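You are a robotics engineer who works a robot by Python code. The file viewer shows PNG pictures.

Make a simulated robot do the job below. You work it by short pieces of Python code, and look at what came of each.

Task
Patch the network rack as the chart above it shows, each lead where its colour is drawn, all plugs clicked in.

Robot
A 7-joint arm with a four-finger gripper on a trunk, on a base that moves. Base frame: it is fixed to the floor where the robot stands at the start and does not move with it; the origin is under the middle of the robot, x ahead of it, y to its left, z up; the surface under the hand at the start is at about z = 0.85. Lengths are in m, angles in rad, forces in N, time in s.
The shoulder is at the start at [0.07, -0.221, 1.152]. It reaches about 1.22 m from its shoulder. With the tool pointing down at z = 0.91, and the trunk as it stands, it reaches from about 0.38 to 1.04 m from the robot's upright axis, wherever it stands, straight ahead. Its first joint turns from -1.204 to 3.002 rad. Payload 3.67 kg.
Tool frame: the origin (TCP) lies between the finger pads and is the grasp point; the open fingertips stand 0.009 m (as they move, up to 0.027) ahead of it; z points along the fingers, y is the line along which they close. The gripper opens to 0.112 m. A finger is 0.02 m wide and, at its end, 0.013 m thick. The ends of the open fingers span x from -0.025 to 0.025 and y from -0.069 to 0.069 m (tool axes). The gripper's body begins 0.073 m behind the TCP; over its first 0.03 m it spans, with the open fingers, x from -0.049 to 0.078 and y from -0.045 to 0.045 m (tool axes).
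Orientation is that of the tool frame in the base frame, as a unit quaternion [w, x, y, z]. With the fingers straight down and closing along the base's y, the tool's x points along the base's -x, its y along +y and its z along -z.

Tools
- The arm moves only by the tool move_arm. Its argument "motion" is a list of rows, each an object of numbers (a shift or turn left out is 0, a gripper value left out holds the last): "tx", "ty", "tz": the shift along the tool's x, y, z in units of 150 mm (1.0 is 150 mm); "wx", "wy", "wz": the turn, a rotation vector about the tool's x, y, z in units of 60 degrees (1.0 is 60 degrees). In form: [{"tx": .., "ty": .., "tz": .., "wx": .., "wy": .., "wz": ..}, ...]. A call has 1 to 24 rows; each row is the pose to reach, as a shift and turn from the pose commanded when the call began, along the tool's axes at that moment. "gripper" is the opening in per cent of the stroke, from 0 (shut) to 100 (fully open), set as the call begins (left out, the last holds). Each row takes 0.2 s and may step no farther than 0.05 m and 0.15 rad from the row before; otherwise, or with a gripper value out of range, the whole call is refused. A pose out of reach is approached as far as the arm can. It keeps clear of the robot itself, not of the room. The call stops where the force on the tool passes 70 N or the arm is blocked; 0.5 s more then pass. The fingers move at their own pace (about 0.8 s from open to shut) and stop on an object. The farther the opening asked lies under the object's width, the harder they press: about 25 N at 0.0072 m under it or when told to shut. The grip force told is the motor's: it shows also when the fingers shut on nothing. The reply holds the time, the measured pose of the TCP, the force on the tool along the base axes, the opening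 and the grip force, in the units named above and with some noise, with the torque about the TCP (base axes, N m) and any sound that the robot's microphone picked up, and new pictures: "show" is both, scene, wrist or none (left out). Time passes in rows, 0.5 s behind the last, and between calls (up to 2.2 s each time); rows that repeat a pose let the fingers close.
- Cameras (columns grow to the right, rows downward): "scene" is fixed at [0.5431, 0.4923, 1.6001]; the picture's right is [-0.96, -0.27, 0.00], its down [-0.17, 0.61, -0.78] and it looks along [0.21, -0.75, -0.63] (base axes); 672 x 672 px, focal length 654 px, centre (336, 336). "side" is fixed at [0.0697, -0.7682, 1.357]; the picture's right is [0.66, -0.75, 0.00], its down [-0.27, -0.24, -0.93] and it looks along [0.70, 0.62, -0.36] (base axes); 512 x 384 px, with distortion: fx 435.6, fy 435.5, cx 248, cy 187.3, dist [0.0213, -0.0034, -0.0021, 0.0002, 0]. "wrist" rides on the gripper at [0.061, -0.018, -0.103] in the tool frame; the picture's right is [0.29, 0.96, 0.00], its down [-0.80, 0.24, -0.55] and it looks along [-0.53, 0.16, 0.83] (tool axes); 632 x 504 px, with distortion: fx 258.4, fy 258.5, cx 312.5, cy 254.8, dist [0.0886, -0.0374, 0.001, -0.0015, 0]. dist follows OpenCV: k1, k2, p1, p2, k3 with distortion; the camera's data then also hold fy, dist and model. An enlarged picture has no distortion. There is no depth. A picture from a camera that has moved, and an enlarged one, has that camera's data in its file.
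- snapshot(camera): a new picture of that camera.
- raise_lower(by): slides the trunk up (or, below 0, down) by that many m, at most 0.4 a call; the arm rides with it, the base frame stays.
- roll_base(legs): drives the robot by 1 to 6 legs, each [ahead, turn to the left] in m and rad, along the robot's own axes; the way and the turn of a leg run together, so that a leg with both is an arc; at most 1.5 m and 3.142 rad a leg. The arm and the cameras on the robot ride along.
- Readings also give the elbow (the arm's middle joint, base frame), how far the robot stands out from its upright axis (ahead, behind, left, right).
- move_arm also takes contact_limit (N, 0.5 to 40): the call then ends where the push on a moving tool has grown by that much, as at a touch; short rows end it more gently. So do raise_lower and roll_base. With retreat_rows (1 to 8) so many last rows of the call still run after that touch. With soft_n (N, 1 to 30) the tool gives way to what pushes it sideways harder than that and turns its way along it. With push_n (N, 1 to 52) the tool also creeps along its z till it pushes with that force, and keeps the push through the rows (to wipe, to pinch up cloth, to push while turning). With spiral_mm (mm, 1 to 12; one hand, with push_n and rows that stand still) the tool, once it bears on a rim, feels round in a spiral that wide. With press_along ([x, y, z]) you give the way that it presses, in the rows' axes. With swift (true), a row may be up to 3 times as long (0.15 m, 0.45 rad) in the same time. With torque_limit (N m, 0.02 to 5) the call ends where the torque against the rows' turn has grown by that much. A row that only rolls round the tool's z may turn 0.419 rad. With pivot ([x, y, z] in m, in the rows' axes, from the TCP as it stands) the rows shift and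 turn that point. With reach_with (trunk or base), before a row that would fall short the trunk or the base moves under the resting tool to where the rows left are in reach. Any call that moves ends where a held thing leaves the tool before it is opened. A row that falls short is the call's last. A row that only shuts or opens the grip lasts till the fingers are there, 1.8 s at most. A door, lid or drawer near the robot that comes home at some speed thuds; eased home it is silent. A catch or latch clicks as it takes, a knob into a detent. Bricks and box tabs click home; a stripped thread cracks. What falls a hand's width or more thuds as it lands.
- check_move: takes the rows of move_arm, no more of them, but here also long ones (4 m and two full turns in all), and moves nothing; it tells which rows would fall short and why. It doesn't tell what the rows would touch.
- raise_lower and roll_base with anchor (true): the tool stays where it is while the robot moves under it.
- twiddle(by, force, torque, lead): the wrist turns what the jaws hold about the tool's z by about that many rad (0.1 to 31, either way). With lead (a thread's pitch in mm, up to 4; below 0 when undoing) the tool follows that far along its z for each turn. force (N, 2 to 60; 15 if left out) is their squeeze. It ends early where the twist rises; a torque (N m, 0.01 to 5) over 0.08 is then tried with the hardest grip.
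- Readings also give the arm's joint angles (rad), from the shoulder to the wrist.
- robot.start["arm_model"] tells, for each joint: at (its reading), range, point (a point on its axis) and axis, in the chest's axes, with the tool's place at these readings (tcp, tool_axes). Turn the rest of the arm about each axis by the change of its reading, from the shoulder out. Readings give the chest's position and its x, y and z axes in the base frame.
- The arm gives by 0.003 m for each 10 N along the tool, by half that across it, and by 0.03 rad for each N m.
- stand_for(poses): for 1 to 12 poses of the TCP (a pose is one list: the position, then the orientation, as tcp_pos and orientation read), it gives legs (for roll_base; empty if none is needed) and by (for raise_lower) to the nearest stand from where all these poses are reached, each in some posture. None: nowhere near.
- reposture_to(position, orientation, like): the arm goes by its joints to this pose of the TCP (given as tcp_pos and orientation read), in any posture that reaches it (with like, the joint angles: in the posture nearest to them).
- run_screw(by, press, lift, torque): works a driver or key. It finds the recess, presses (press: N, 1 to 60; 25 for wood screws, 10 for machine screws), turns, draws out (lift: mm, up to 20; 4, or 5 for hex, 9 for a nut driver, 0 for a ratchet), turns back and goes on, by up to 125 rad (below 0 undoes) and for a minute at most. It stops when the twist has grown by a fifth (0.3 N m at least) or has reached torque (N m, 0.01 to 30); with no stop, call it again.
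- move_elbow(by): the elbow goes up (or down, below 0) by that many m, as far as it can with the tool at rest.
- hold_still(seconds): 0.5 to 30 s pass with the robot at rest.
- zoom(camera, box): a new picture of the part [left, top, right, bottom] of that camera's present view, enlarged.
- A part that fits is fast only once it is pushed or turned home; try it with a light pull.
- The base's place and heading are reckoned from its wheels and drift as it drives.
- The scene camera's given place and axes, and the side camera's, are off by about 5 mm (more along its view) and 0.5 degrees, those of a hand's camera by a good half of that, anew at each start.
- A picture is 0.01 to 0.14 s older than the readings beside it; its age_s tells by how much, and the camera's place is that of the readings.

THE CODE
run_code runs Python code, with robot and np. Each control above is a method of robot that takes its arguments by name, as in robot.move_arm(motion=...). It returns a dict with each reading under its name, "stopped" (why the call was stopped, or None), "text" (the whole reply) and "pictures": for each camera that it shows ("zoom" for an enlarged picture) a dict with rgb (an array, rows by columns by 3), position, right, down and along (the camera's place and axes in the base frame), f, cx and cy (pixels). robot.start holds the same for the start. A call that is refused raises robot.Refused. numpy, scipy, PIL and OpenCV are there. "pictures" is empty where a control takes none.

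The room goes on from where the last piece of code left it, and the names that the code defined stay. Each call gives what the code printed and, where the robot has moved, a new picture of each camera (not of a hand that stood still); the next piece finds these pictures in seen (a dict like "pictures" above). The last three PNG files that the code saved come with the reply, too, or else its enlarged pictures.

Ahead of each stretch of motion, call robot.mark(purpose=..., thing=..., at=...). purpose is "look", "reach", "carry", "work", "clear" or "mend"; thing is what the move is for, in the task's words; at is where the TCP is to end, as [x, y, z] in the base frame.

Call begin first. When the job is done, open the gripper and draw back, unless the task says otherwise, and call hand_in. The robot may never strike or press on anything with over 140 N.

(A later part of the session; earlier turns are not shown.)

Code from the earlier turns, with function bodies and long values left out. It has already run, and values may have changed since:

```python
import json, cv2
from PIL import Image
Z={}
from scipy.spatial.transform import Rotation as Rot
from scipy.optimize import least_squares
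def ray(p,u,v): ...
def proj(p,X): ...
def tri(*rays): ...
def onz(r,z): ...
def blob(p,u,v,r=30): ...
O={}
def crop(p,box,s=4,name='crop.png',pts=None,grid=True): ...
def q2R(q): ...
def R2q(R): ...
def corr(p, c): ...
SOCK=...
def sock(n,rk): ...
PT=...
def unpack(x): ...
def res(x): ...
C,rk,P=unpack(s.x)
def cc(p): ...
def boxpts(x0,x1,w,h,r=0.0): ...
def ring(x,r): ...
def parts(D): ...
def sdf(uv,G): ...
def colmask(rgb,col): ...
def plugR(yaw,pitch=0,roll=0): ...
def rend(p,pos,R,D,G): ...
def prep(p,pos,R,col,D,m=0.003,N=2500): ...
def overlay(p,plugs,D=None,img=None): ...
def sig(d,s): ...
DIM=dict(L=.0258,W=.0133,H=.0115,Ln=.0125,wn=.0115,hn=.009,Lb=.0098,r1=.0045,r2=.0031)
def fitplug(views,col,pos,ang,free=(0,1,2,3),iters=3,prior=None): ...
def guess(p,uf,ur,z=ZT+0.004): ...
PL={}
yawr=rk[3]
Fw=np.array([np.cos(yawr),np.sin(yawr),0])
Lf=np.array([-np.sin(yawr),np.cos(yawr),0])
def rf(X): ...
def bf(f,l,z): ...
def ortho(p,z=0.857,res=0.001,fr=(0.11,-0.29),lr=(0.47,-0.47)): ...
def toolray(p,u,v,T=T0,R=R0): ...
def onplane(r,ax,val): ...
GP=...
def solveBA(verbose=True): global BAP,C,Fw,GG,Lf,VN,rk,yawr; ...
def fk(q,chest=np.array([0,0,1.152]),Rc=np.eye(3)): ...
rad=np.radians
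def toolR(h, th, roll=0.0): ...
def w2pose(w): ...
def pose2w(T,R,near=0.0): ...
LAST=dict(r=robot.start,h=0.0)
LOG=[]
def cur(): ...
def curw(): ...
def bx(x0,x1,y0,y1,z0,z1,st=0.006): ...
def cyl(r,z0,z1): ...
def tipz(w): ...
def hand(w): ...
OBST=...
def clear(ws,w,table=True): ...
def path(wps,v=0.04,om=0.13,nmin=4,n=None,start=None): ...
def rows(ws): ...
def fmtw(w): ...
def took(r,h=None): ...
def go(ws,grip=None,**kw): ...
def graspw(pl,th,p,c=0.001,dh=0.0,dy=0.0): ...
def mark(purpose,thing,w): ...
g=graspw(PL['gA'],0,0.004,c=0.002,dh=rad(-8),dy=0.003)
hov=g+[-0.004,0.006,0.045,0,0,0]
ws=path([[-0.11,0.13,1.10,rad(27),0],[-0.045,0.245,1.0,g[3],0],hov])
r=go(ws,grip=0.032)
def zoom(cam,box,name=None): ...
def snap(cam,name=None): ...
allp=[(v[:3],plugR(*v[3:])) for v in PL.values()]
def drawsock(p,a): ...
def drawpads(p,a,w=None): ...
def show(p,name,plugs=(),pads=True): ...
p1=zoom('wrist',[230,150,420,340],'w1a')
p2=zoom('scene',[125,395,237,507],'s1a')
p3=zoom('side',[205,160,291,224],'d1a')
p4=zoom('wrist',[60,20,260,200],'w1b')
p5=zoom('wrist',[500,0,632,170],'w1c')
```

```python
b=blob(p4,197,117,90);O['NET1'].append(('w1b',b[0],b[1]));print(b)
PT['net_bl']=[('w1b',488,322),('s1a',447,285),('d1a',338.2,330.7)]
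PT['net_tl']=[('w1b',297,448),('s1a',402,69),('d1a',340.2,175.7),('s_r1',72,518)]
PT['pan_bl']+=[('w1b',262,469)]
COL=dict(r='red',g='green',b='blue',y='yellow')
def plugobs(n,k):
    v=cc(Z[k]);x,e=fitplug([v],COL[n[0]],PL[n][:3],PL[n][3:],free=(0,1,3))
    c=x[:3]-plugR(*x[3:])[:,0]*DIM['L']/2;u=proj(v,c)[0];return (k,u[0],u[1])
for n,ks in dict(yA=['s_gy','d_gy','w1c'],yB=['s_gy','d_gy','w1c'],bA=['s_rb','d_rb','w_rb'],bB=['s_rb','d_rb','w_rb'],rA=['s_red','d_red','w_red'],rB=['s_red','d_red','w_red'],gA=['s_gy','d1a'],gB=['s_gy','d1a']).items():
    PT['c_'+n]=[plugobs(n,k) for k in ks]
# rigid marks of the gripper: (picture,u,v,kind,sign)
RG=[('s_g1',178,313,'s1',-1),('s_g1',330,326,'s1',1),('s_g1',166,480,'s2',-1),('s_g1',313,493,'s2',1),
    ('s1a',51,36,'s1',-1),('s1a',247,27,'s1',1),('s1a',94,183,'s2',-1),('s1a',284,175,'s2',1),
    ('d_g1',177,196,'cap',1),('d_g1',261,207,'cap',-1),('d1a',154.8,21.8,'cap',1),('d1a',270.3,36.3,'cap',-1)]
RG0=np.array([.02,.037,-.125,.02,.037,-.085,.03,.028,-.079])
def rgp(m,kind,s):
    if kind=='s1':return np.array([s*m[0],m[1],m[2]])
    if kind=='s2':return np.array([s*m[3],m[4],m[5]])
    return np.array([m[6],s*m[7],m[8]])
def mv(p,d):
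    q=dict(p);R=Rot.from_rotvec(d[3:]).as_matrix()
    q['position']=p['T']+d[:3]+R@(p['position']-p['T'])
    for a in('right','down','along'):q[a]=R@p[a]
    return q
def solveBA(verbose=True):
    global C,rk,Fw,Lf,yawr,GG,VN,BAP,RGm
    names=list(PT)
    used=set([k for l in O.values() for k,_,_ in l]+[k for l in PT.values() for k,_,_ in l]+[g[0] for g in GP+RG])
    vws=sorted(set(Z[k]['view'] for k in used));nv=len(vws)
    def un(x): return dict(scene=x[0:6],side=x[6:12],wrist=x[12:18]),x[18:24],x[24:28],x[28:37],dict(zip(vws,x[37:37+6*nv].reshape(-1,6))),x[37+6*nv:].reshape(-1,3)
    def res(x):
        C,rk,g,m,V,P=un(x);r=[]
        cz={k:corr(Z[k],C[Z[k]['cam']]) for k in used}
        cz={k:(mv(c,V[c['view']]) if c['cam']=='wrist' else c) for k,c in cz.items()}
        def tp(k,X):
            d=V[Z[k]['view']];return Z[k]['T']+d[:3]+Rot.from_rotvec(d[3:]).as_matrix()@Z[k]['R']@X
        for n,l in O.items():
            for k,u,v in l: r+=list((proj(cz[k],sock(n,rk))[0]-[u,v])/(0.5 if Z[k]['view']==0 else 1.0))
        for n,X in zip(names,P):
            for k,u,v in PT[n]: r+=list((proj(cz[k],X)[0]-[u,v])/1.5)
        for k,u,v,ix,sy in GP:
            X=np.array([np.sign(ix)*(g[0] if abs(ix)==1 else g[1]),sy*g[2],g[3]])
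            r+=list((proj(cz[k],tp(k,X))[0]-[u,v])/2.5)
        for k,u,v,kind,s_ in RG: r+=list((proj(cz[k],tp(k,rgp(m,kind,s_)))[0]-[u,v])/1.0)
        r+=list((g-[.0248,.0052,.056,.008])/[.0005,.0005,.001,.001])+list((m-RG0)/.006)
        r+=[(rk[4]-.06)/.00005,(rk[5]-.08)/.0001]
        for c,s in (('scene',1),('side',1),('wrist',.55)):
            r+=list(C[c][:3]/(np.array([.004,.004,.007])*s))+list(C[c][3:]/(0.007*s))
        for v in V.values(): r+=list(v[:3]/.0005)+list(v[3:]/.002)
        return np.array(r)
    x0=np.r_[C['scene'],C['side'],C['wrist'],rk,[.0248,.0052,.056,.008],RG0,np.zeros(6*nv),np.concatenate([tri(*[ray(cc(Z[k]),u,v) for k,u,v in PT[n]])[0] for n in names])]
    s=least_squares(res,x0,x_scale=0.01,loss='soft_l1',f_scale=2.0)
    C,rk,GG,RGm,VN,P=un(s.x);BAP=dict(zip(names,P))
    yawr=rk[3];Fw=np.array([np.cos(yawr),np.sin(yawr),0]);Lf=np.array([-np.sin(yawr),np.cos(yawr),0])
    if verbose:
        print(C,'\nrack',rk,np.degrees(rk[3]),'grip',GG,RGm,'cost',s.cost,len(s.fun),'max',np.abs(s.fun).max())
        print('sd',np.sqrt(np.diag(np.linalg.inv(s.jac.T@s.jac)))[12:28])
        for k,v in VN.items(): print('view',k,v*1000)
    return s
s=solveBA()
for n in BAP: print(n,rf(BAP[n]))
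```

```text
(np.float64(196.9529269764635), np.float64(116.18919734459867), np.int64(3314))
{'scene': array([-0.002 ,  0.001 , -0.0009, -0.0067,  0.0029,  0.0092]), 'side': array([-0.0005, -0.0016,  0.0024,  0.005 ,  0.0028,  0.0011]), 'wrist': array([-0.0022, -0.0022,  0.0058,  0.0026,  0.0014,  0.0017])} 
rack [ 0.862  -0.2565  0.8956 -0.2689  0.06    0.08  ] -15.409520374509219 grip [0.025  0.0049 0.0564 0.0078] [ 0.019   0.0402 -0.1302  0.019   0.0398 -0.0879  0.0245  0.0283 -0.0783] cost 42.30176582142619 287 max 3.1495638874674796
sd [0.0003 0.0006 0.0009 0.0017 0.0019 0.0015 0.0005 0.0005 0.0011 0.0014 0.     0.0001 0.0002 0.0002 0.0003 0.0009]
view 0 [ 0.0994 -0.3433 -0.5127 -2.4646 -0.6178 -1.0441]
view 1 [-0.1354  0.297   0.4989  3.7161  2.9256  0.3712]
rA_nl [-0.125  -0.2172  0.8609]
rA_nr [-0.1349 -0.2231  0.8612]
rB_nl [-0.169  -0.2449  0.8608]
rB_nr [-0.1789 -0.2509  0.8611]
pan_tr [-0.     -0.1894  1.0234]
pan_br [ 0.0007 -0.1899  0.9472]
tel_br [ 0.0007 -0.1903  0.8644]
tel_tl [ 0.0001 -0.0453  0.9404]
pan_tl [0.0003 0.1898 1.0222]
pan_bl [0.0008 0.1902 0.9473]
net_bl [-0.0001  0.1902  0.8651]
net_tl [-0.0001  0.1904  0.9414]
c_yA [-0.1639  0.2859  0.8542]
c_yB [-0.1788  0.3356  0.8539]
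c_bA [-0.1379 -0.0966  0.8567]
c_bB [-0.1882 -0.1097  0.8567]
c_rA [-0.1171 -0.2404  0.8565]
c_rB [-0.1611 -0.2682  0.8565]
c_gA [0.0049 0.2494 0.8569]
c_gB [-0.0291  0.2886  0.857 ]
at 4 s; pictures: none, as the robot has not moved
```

```python
TZ=0.851;ZT=TZ+DIM['H']/2
for n in PL:
    c=BAP['c_'+n].copy();PL[n][:3]=c+plugR(*PL[n][3:])[:,0]*DIM['L']/2
print(fmtw(curw()))
g=graspw(PL['gA'],0,0.005,c=0.0008,dh=rad(-8),dy=0.003);print(fmtw(g),clear([g],0.032))
ws=np.r_[path([g+[0,0,0.018,0,0,0],g+[0,0,0.003,0,0,0]],n=6),[g+[0,0,z,0,0,0] for z in np.arange(0.0022,-0.0041,-0.0008)]]
mark('reach','green lead, first plug',g)
r=go(ws,contact_limit=2.5)
```

```text
f -0.0165 l 0.2517 z 0.9247 h 33.71 th -0.02 roll -0.11
f -0.0109 l 0.2423 z 0.8780 h 33.75 th 0.00 roll 0.00 {'rack': (0.0069, 'body', 0), 'back': (0.0441, 'wrist', 0), 'left': (0.1458, 'wrist', 0), 'right': (0.6022, 'cam', 0), 'table': (0.0, 'fingers', 0)}
t 6.3 f -0.0103 l 0.2424 z 0.8968 h 33.71 th -0.04 roll -0.23 | F(f,l,z) [-0.4  1.  -0.2] | open 0.0325 grip 0.1 | stopped stopped in row 5: the force on the tool changed by as much as was asked; the commanded pose now lies on the row's line, as far along as the tool got
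  q [2.115, -0.215, 0.098, 1.187, 0.03, -0.915, -0.105] torque [-0.05, -0.01, 0.0]
  > joints allow a turn about the tool's z of: [1.396, -3.491]
  > stopped in row 5: the force on the tool changed by as much as was asked; the commanded pose now lies on the row's line, as far along as the tool got
at 6 s; pictures: scene, wrist, side
```

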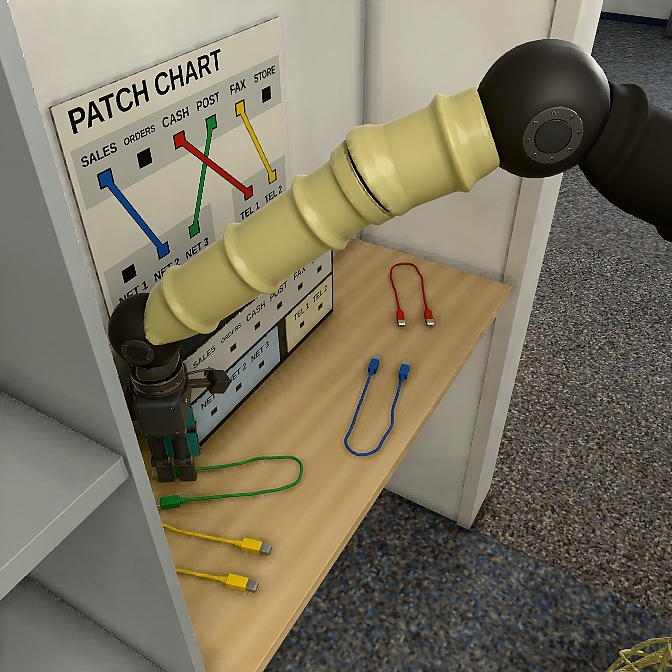

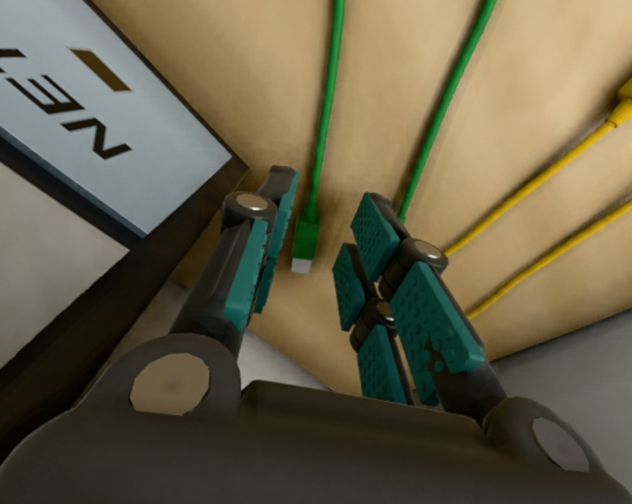

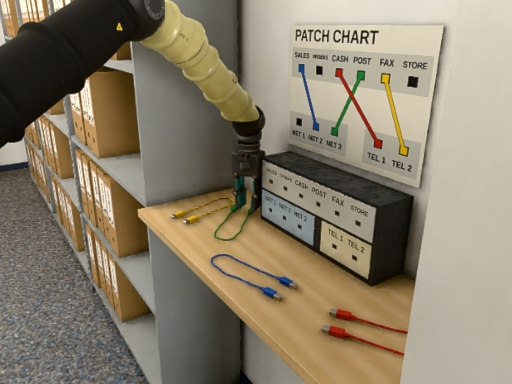

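```python
p1=zoom('side',[215,140,301,204],'d2a');p2=zoom('scene',[125,370,237,482],'s2a');p3=zoom('wrist',[120,130,340,380],'w2a')
r=robot.hold_still(seconds=0.5) if False else None
T,R=cur()
for z in (0.92,0.97,1.03): print(R.T@(bf(0.002,0.195,z)-T))
for uv in [(531,356)]: print(rf(onz(ray(cc(Z['w1b']),*uv),TZ)))
print(rf(onz(ray(cc(Z['s1a']),422,343),TZ)))
```

```text
[ 0.0161 -0.0463 -0.023 ]
[ 0.0161 -0.0465 -0.073 ]
[ 0.0162 -0.0468 -0.133 ]
[0.0032 0.1994 0.851 ]
[0.0029 0.1989 0.851 ]
at 6 s; pictures: 043_zoom.png, 044_zoom.png, 045_zoom.png
```

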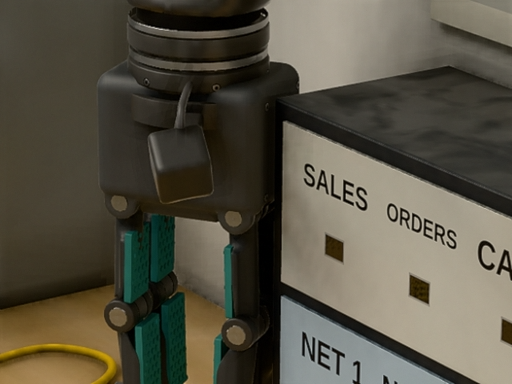

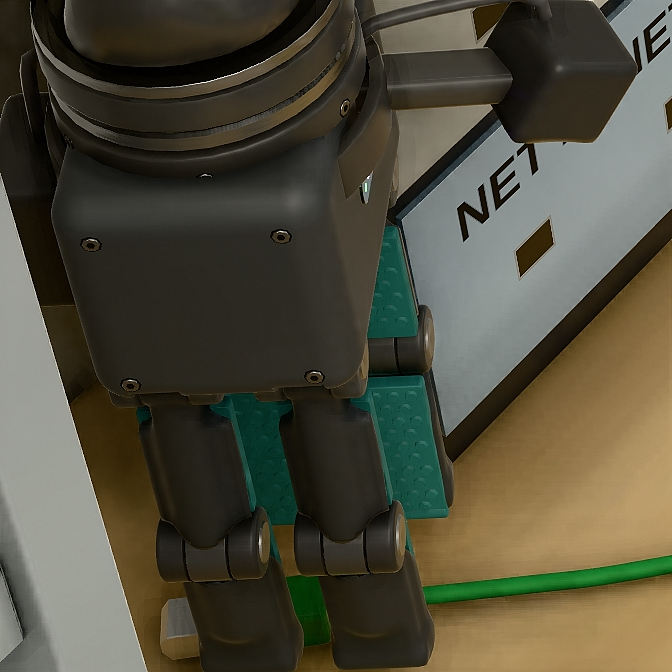

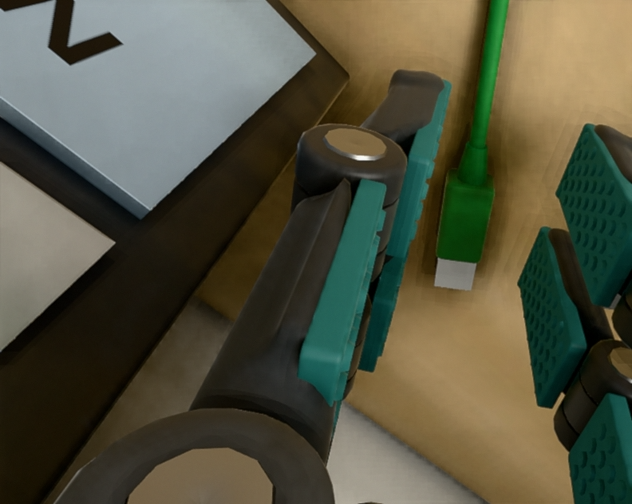

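```python
OBST['rack']=((0,.1),(-.2,.2),(.85,1.032))
_hand=hand
def hand(w):
    P=_hand(w);P['body']=np.r_[bx(-.031,.031,-.043,.043,-.137,-.071),cyl(.04,-.17,-.12)];return P
x,e=fitplug([cc(p3)],'green',PL['gA'][:3],PL['gA'][3:],free=(0,1,3));print(rf(x[:3]),np.degrees(x[3]-yawr),e,rf(PL['gA'][:3]),np.degrees(PL['gA'][3]-yawr))
g=graspw(PL['gA'],0,0.005,c=0.0008,dh=rad(-8),dy=0.0075);print(fmtw(g),clear([g],0.036))
ws=np.r_[path([g+[0,0,0.016,0,0,0],g+[0,0,0.003,0,0,0]],n=5),[g+[0,0,z,0,0,0] for z in np.arange(0.0022,-0.0041,-0.0008)]]
mark('reach','green lead, first plug',g)
r=go(ws,grip=0.036,contact_limit=3)
```

```text
[0.0135 0.2586 0.8569] 41.08596137564808 0.06511791725223823 [0.0146 0.2579 0.8569] 41.754846421728594
f -0.0134 l 0.2461 z 0.8780 h 33.75 th 0.00 roll 0.00 {'rack': (0.0034, 'body', 0), 'back': (0.0466, 'wrist', 0), 'left': (0.142, 'wrist', 0), 'right': (0.6059, 'cam', 0), 'table': (0.0, 'fingers', 0)}
t 7.2 f -0.0115 l 0.2415 z 0.8965 h 33.71 th 0.00 roll 0.00 | F(f,l,z) [-0.3 -0.1  0.2] | open 0.0351 grip 0.1 | stopped stopped in row 2: the force on the tool changed by as much as was asked; the commanded pose now lies on the row's line, as far along as the tool got
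  q [2.115, -0.215, 0.099, 1.19, 0.03, -0.915, -0.105] torque [-0.03, -0.02, 0.01]
  > joints allow a turn about the tool's z of: [1.396, -3.491]
  > stopped in row 2: the force on the tool changed by as much as was asked; the commanded pose now lies on the row's line, as far along as the tool got
at 7 s; pictures: scene, wrist, side
```

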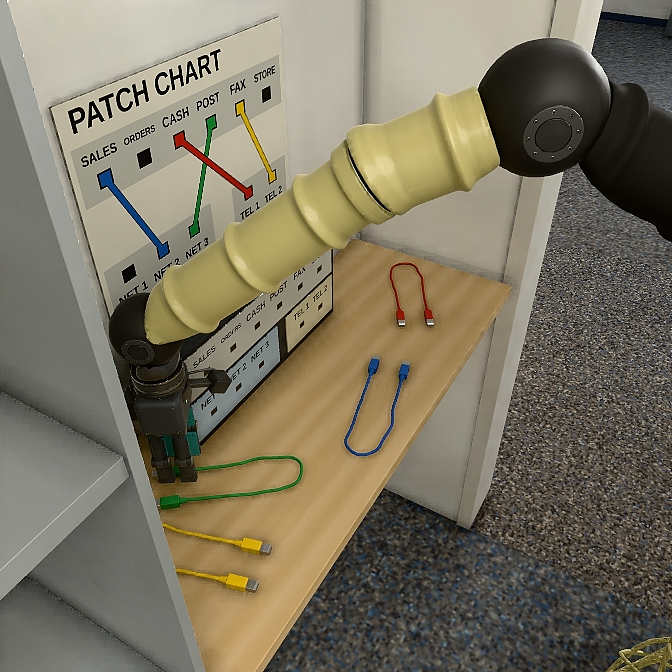

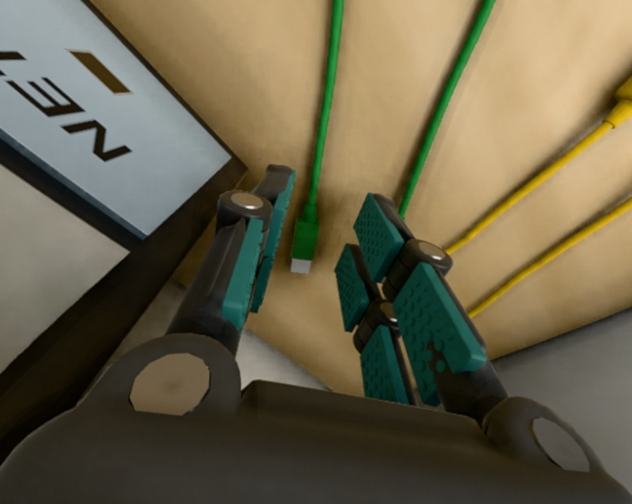

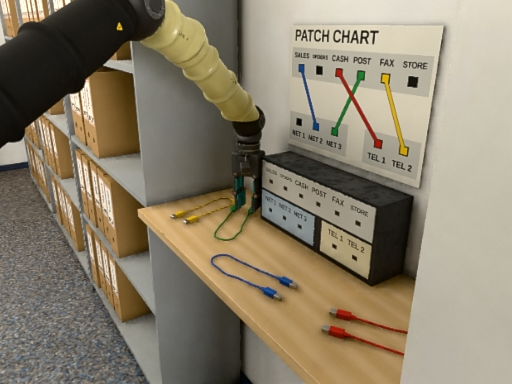

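```python
w0=curw()
side_=g.copy();side_[2]=w0[2]
ws=np.r_[[0.5*(w0+side_),side_],path([g+[0,0,0.003,0,0,0]],n=3,start=side_),[g+[0,0,z,0,0,0] for z in np.arange(0.0022,-0.0041,-0.0008)]]
r=go(ws,contact_limit=4)
```

```text
t 10.1 f -0.0131 l 0.2451 z 0.8778 h 33.71 th 0.11 roll -0.02 | F(f,l,z) [ 0.7 -1.3  2.5] | open 0.0357 grip 0.5 | stopped None
  q [2.089, -0.22, 0.098, 1.183, 0.03, -0.894, -0.099] torque [-0.08, -0.08, -0.03]
  > joints allow a turn about the tool's z of: [1.396, -3.491]
at 10 s; pictures: scene, wrist, side
```

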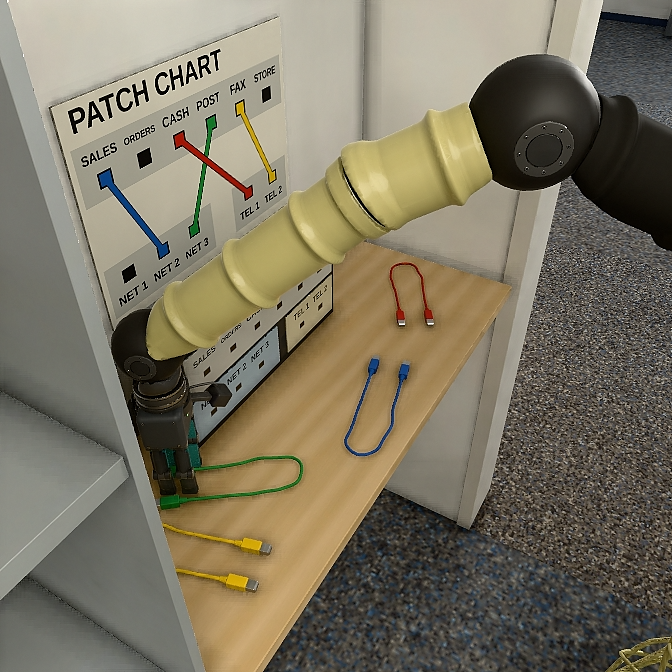

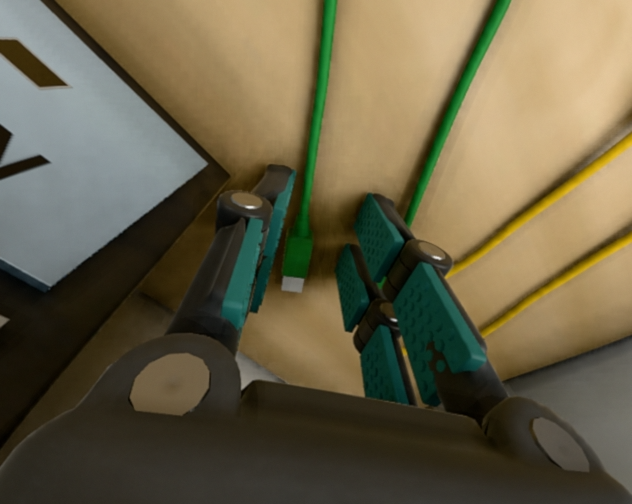

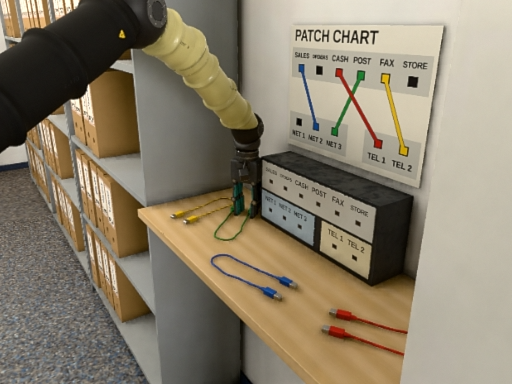

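```python
print(LAST['r']['text']);print(len(ws))
w0=curw();print(fmtw(w0))
w1=w0+[0,0,0.0012,0,0,0]
mark('reach','green lead, first plug',w1)
r=go([w1]*4,grip=0.0)
p1=zoom('wrist',[230,150,420,340],'w3a');p2=zoom('scene',[125,420,237,532],'s3a');p3=zoom('side',[205,175,291,239],'d3a')
```

```text
time: 10.1
tcp_pos: [0.9145, -0.0167, 0.8778]
orientation: [0.001, -0.159, 0.987, 0.0]
ft_force: [0.3, -1.4, 2.5]
wrist_torque: [-0.08, -0.08, -0.03]
opening: 0.0357
grasp_force: 0.5
joint angles: [2.089, -0.22, 0.098, 1.183, 0.03, -0.894, -0.099]
elbow: [0.5318, -0.1032, 1.3724]
joints allow a turn about the tool's z of: [1.396, -3.491]
trunk travel left (down, up): [-0.6, 0.24]
robot x, y, heading: [0.0005, -0.0002, 0.0]
stands out: [0.977, 0.28, 0.3, 0.302]
chest position: [-0.0001, -0.0004, 1.1521]
chest axes: [[1.0, 0.0, 0.0], [0.0, 1.0, 0.0002], [0.0, -0.0002, 1.0]]
13
f -0.0131 l 0.2451 z 0.8778 h 33.71 th 0.11 roll -0.02
t 11.0 f -0.0128 l 0.2452 z 0.8775 h 33.94 th -0.08 roll 0.24 | F(f,l,z) [-0.2  0.  -0.6] | open 0.0142 grip 24.5 | stopped None
  q [2.089, -0.218, 0.101, 1.183, 0.031, -0.894, -0.101] torque [0.02, -0.02, 0.0]
  > mean force: [0.12, -0.52, 0.12]
  > joints allow a turn about the tool's z of: [1.396, -3.491]
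at 11 s; pictures: scene, wrist, side, 051_zoom.png, 052_zoom.png, 053_zoom.png
```

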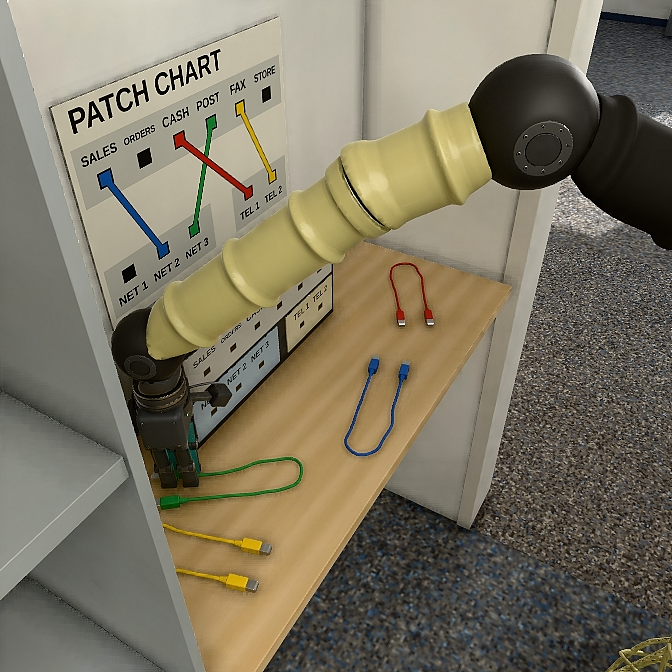

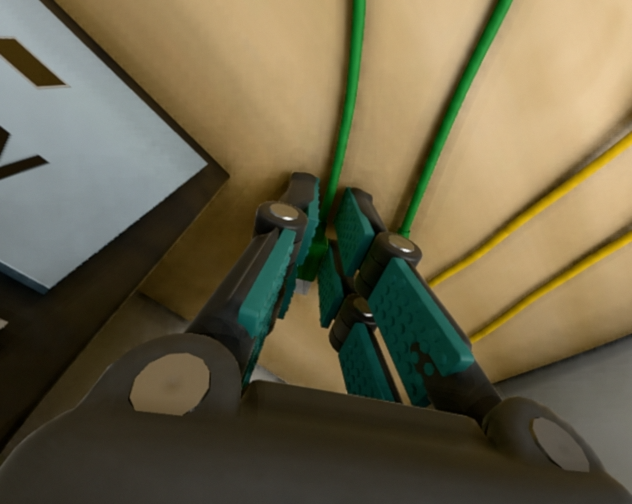

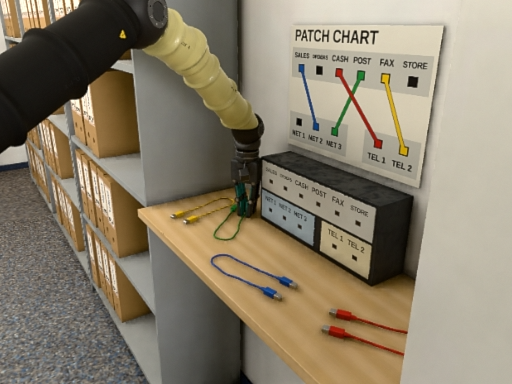

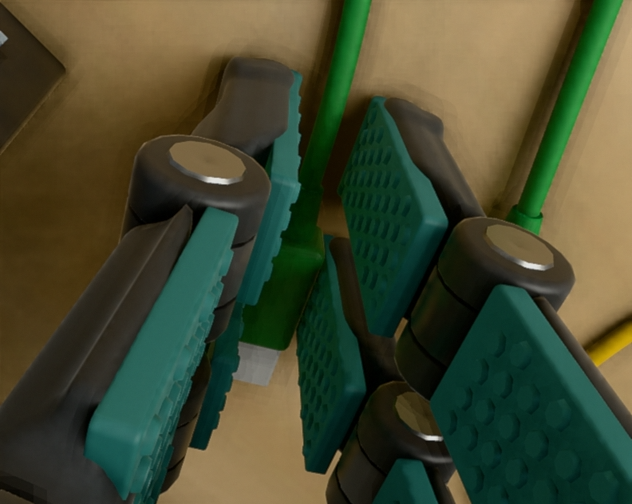

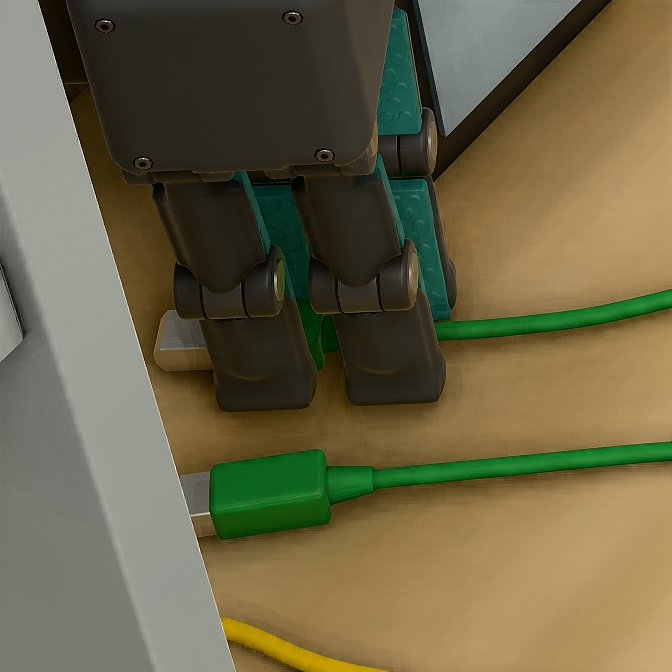

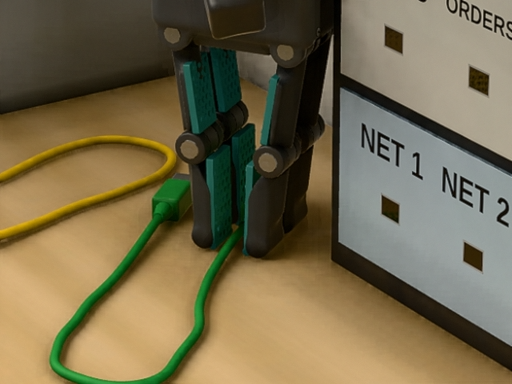

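```python
T,R=cur();w=curw()
def heldpose(T,R,hp):
    # hp: plug's front-face centre in tool axes (3), then yaw,pitch,roll against the level plug (x=-tool x, z=-tool z)
    B=R@np.diag([-1,1,-1.]);return T+R@np.array(hp[:3]),B@plugR(*hp[3:])
HP=np.array([-0.030,0,0.8775-0.8568,0,0,0])
for i,p in enumerate((p1,p2,p3)): show(p,f'o{i}.png',[heldpose(T,R,HP)]+[(PL['gB'][:3],plugR(*PL['gB'][3:]))],pads=False)
```

```text
at 11 s; pictures: o0.png, o1.png, o2.png
```

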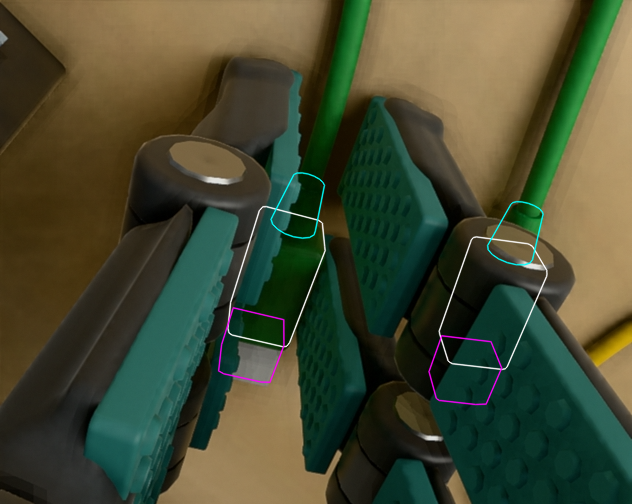

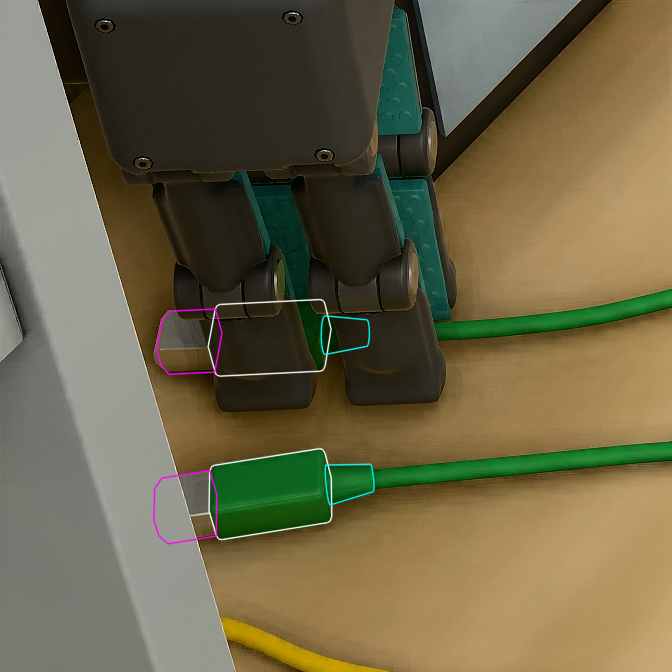

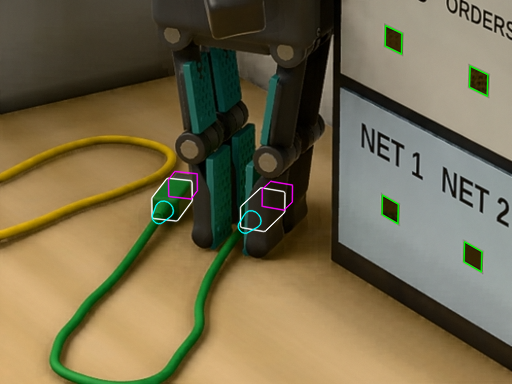

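```python
def insw(n,HP,gap,th=None):
    # TCP waypoint that holds the plug level, its body's front face 'gap' before socket n
    Rp=plugR(yawr);P=sock(n,rk)-Fw*gap
    R=Rp@plugR(*HP[3:]).T@np.diag([-1,1,-1.]);T=P-R@np.array(HP[:3])
    return pose2w(T,R)
pre=insw('POST',HP,0.0125+0.008);print(fmtw(pre))
w0=curw()
ws=path([w0+[-0.008,0.001,0.012,0,0,0],[-0.06,0.23,0.925,rad(28),0],[-0.10,0.14,0.965,rad(12),0],[-0.085,0.01,0.994,rad(0),0],pre],v=0.03)
print(len(ws),clear(ws,0.014));print([clear([w],0.014)['rack'][0] for w in ws])
print(robot.check_move(motion=rows(ws))['text'])
mark('carry','green lead, first plug to POST',insw('POST',HP,0))
r=go(ws)
```

```text
f -0.0505 l -0.0300 z 0.9963 h 0.00 th 0.00 roll 0.00
16 {'rack': (0.003, 'body', 0), 'back': (0.0474, 'wrist', 0), 'left': (0.1426, 'wrist', 1), 'right': (0.357, 'wrist', 15), 'table': (0.0041, 'fingers', 0)}
[0.003, 0.0079, 0.0132, 0.0142, 0.0304, 0.0374, 0.047, 0.0523, 0.055, 0.0574, 0.059, 0.0593, 0.0534, 0.0376, 0.027, 0.0235]
every row is in reach
t 14.7 f -0.0500 l -0.0304 z 0.9952 h 0.01 th 0.00 roll 0.00 | F(f,l,z) [ 0.2  0.5 -1.2] | open 0.014 grip 25.1 | stopped None
  q [2.431, -0.019, -0.115, 1.63, 0.122, -0.808, 0.11] torque [0.01, 0.01, -0.02]
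  > joints allow a turn about the tool's z of: [1.396, -3.84]
at 15 s; pictures: scene, wrist, side
```

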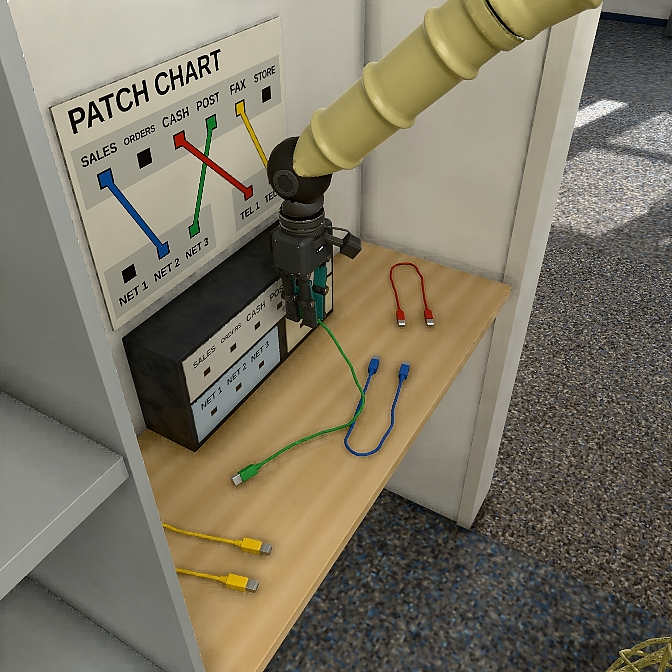

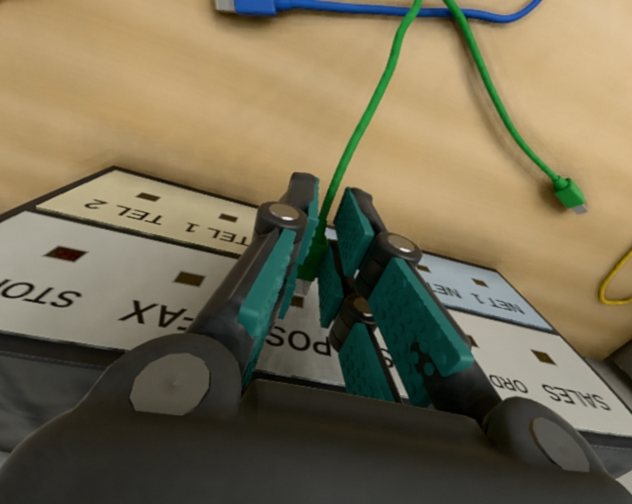

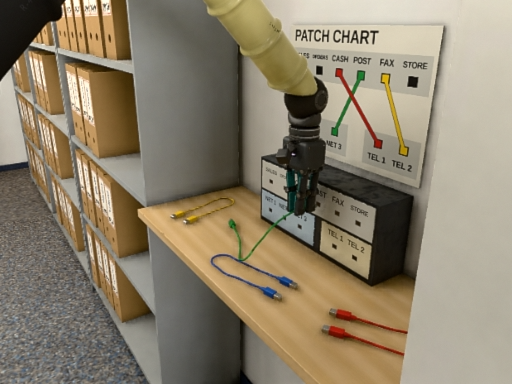

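```python
p1=zoom('wrist',[250,235,355,319],'w4a');p2=zoom('scene',[245,262,357,374],'s4a');p3=zoom('side',[265,165,351,229],'d4a')
p4=zoom('wrist',[30,170,260,310],'w4b');p5=zoom('wrist',[400,240,580,384],'w4c')
T,R=cur()
for i,p in enumerate((p1,p2,p3)): show(p,f'o{i}.png',[heldpose(T,R,HP)],pads=False)
```

```text
at 15 s; pictures: o0.png, o1.png, o2.png
```

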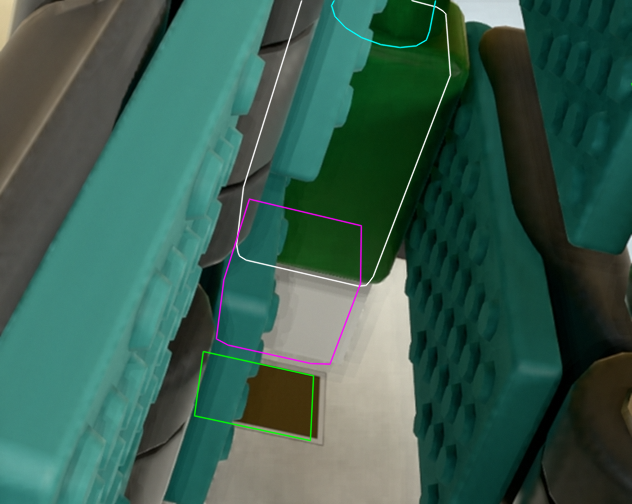

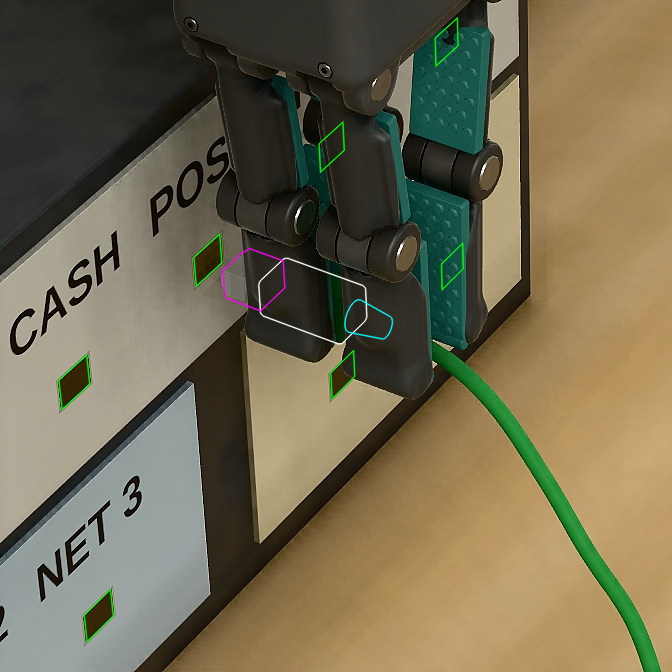

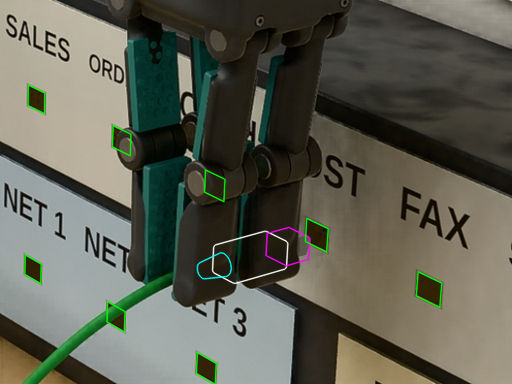

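```python
show(p4,'o3.png',pads=False);show(p5,'o4.png',pads=False);Image.fromarray(p1['rgb']).save('o5.png')
```

```text
at 15 s; pictures: o3.png, o4.png, o5.png
```

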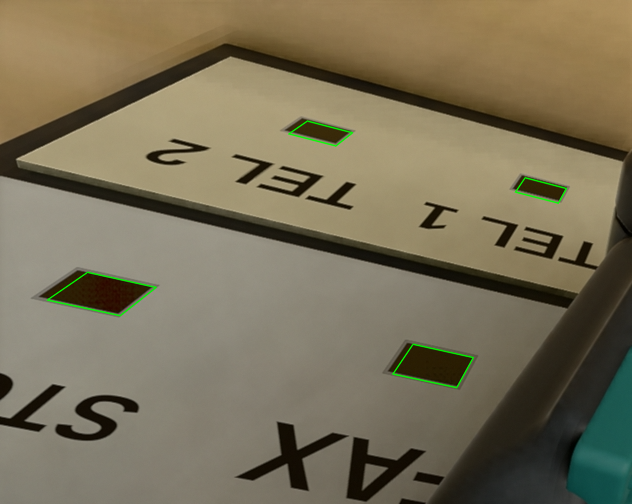

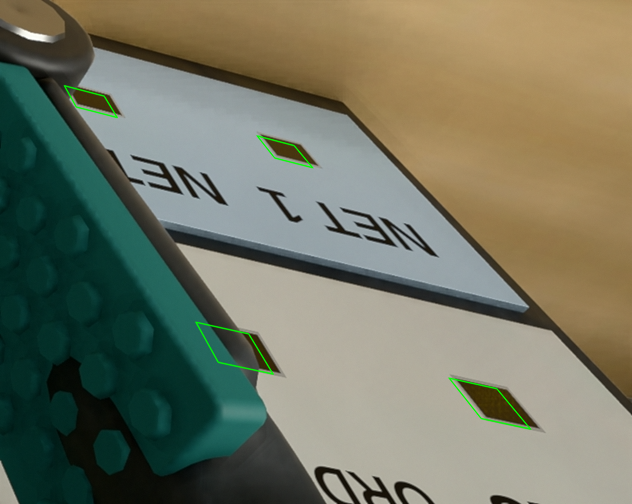

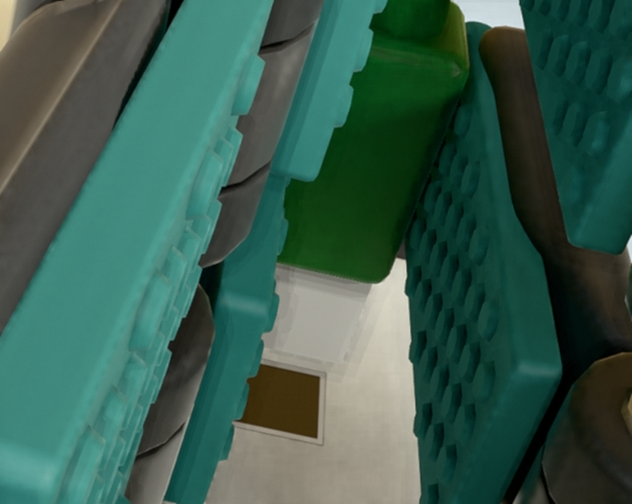

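```python
def addsock(k,names,r=60):
    p=Z[k];q=cc(p)
    for n in names:
        u,v=proj(q,sock(n,rk))[0]
        b=blob(p,u,v,r)
        # remove the perspective bias of the patch's centroid
        X=sock(n,rk)+np.array([[0,0,1.]])*np.array([[.005],[.005],[-.005],[-.005]])+Lf*np.array([[.0066],[-.0066],[-.0066],[.0066]])
        M=cv2.moments(proj(q,X).astype(np.float32));cu,cv_=M['m10']/M['m00'],M['m01']/M['m00']
        print(n,np.round([b[0]-cu,b[1]-cv_],1),'area ratio',round(b[2]/M['m00'],2))
        O[n].append((k,b[0]-(cu-u),b[1]-(cv_-v)))
addsock('w4b',['STORE','FAX','TEL1','TEL2'],70);addsock('w4c',['SALES'],60);addsock('w4c',['NET1'],35)
RG+=[('s4a',192,24,'s2',-1),('s4a',325,71,'s2',1),('d4a',119,4,'cap',1),('d4a',217,39,'cap',-1),
     ('s3a',105,26,'s1',-1),('s3a',292,18,'s1',1),('s3a',143,163,'s2',-1),('s3a',324,156,'s2',1),('d3a',171,35,'cap',1),('d3a',285,52,'cap',-1)]
s=solveBA()
HP[1]=0.0009
def cropshow(p,X,half,plugs,s=5):
    q=cc(p);u,v=proj(q,X)[0];b=[int(u-half),int(v-half),int(u+half),int(v+half)]
    im=np.array(Image.fromarray(p['rgb']).crop(b).resize((2*half*s,2*half*s),Image.BICUBIC))
    q=dict(q,rgb=im,f=q['f']*s,cx=(q['cx']-b[0]+.5)*s-.5,cy=(q['cy']-b[1]+.5)*s-.5)
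    if 'fy' in q:q['fy']*=s
    return np.hstack([im,drawsock(q,overlay(q,plugs))])
def drawsock(p,a):
    for n in SOCK:
        X=sock(n,rk)+np.array([[0,0,1.]])*np.array([[.005],[.005],[-.005],[-.005]])+Lf*np.array([[.0066],[-.0066],[-.0066],[.0066]])
        if ((X-p['position'])@p['along']).min()<0.02: continue
        uv=proj(p,X)
        if np.abs(uv).max()<3000: cv2.polylines(a,[np.round(uv*16).astype(np.int32)],True,(0,255,0),1,cv2.LINE_AA,4)
    return a
def Tcorr(view):
    d=VN.get(view,np.zeros(6));T,R=cur();return T+d[:3],Rot.from_rotvec(d[3:]).as_matrix()@R
Tc,Rc=Tcorr(len(LOG));print(fmtw(pose2w(Tc,Rc)))
pl=heldpose(Tc,Rc,HP);X=pl[0]+Fw*0.012
Image.fromarray(np.vstack([cropshow(p2,X,60,[pl],4),cropshow(p3,X,40,[pl],6)])).save('o0.png')
```

```text
STORE [-5.8 -2.1] area ratio 0.91
FAX [-2.3 -1.5] area ratio 0.91
TEL1 [-1.1 -2.4] area ratio 0.88
TEL2 [-2.6 -2.7] area ratio 0.88
SALES [ 7.7 -0.3] area ratio 0.9
NET1 [ 4.4 -1.8] area ratio 0.9
{'scene': array([-0.0013,  0.0006, -0.0006, -0.0068,  0.0027,  0.0088]), 'side': array([-0.0007, -0.0023,  0.002 ,  0.0046,  0.0025,  0.0009]), 'wrist': array([-0.0021, -0.0022,  0.006 ,  0.003 ,  0.0009,  0.0018])} 
rack [ 0.8614 -0.2565  0.8961 -0.2686  0.06    0.08  ] -15.387456350450911 grip [0.025  0.0049 0.0563 0.0078] [ 0.019   0.0395 -0.1296  0.019   0.0394 -0.0875  0.0265  0.028  -0.079 ] cost 65.82489409705195 331 max 4.705901723327116
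sd [0.0003 0.0005 0.0009 0.0015 0.0016 0.0014 0.0004 0.0004 0.001  0.0013 0.     0.0001 0.0002 0.0002 0.0003 0.0009]
view 0 [-0.1826 -0.6045 -0.0566 -1.3433 -0.3086 -0.0087]
view 1 [-0.6504 -0.0622  0.564   3.6136  4.6246  0.6052]
view 5 [ 0.4047  0.385  -0.3915 -0.2476 -0.257  -0.5367]
view 6 [ 0.342   0.187  -0.0945 -1.1213 -1.2457 -1.2537]
f -0.0491 l -0.0300 z 0.9951 h -0.09 th 0.09 roll -0.04
at 15 s; pictures: o0.png
```

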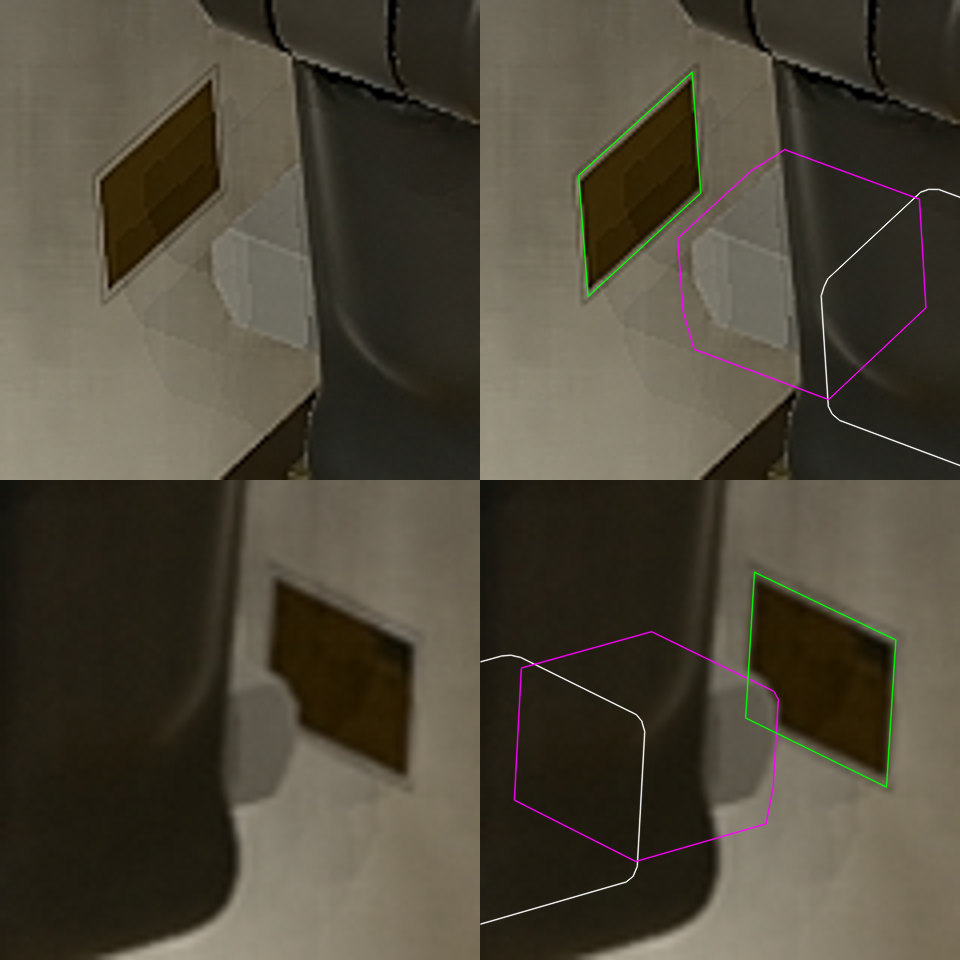

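```python
HP[1]=0.0005;HP[2]=0.0204
def insrows(n,HP,now,end=-0.0015,step=0.0015):
    # 'now' is the best estimate of the true pose; rows are shifted into the readings' frame
    off=curw()-now
    g0=insw(n,HP,0.0)[0]-now[0]
    gaps=[0.0185] if g0>0.0215 else []
    gaps+=[0.0165,0.0145]+list(np.arange(0.013,end-1e-6,-step))
    return np.array([insw(n,HP,g)+off for g in gaps])
now=pose2w(Tc,Rc)
ws=insrows('POST',HP,now);print(len(ws),fmtw(ws[0]),fmtw(ws[-1]),clear(ws,0.014))
mark('work','green plug into POST',insw('POST',HP,0))
r=go(ws,contact_limit=14)
```

```text
12 f -0.0468 l -0.0308 z 0.9966 h 0.07 th -0.09 roll 0.04 f -0.0298 l -0.0308 z 0.9966 h 0.07 th -0.09 roll 0.04 {'rack': (0.0027, 'fingers', 11), 'back': (0.0624, 'wrist', 11), 'left': (0.4189, 'wrist', 11), 'right': (0.356, 'wrist', 0), 'table': (0.1193, 'fingers', 0)}
t 17.5 f -0.0335 l -0.0302 z 0.9956 h -0.13 th -0.39 roll 0.29 | F(f,l,z) [-8.8 -0.4 -0.9] | open 0.014 grip 24.9 | stopped None
  q [2.403, -0.009, -0.117, 1.576, 0.12, -0.843, 0.108] torque [0.03, 0.17, -0.03]
  > joints allow a turn about the tool's z of: [1.745, -3.84]
at 17 s; pictures: scene, wrist, side
```

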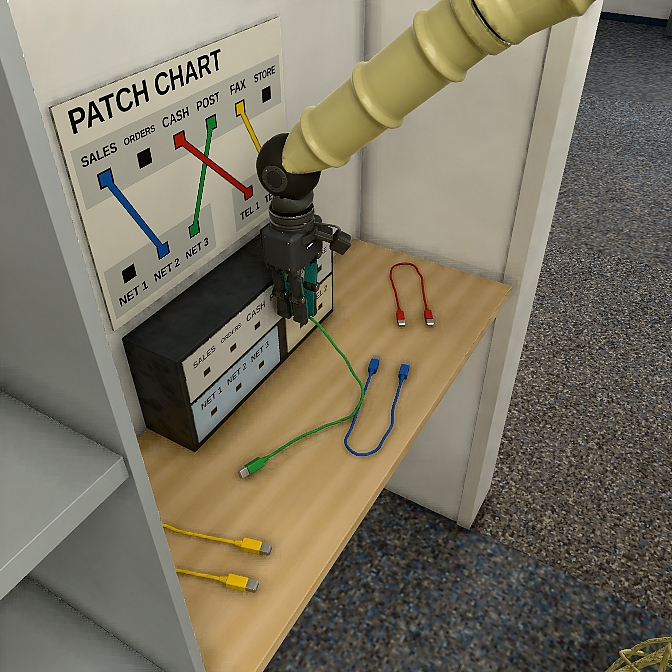

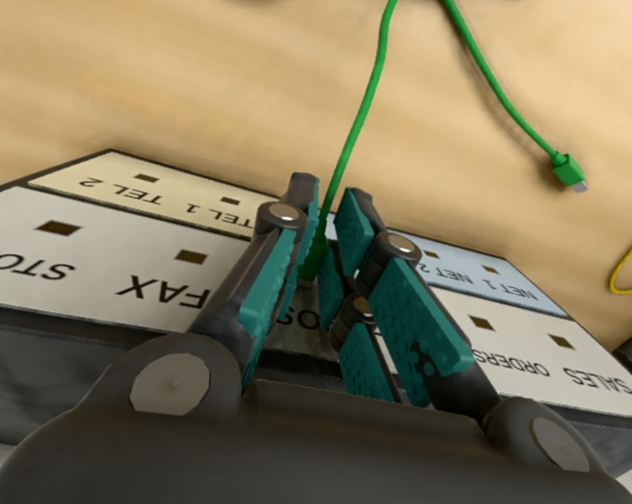

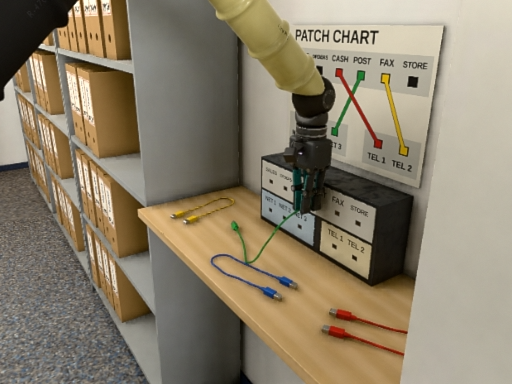

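```python
print(LAST['r']['text'])
p1=zoom('wrist',[250,235,355,319],'w5a');p2=zoom('scene',[245,262,357,374],'s5a');p3=zoom('side',[265,165,351,229],'d5a')
```

```text
time: 17.5
tcp_pos: [0.821, -0.2767, 0.9956]
orientation: [-0.003, 0.135, 0.991, 0.003]
ft_force: [-8.6, 2.0, -0.9]
wrist_torque: [0.03, 0.17, -0.03]
opening: 0.014
grasp_force: 24.9
joint angles: [2.403, -0.009, -0.117, 1.576, 0.12, -0.843, 0.108]
elbow: [0.4498, -0.2221, 1.5088]
joints allow a turn about the tool's z of: [1.745, -3.84]
trunk travel left (down, up): [-0.6, 0.24]
robot x, y, heading: [0.0005, -0.0002, 0.0]
stands out: [0.883, 0.28, 0.3, 0.329]
chest position: [-0.0002, 0.0001, 1.1518]
chest axes: [[1.0, -0.0001, 0.0004], [0.0001, 1.0, 0.0001], [-0.0004, -0.0001, 1.0]]
at 17 s; pictures: 065_zoom.png, 066_zoom.png, 067_zoom.png
```

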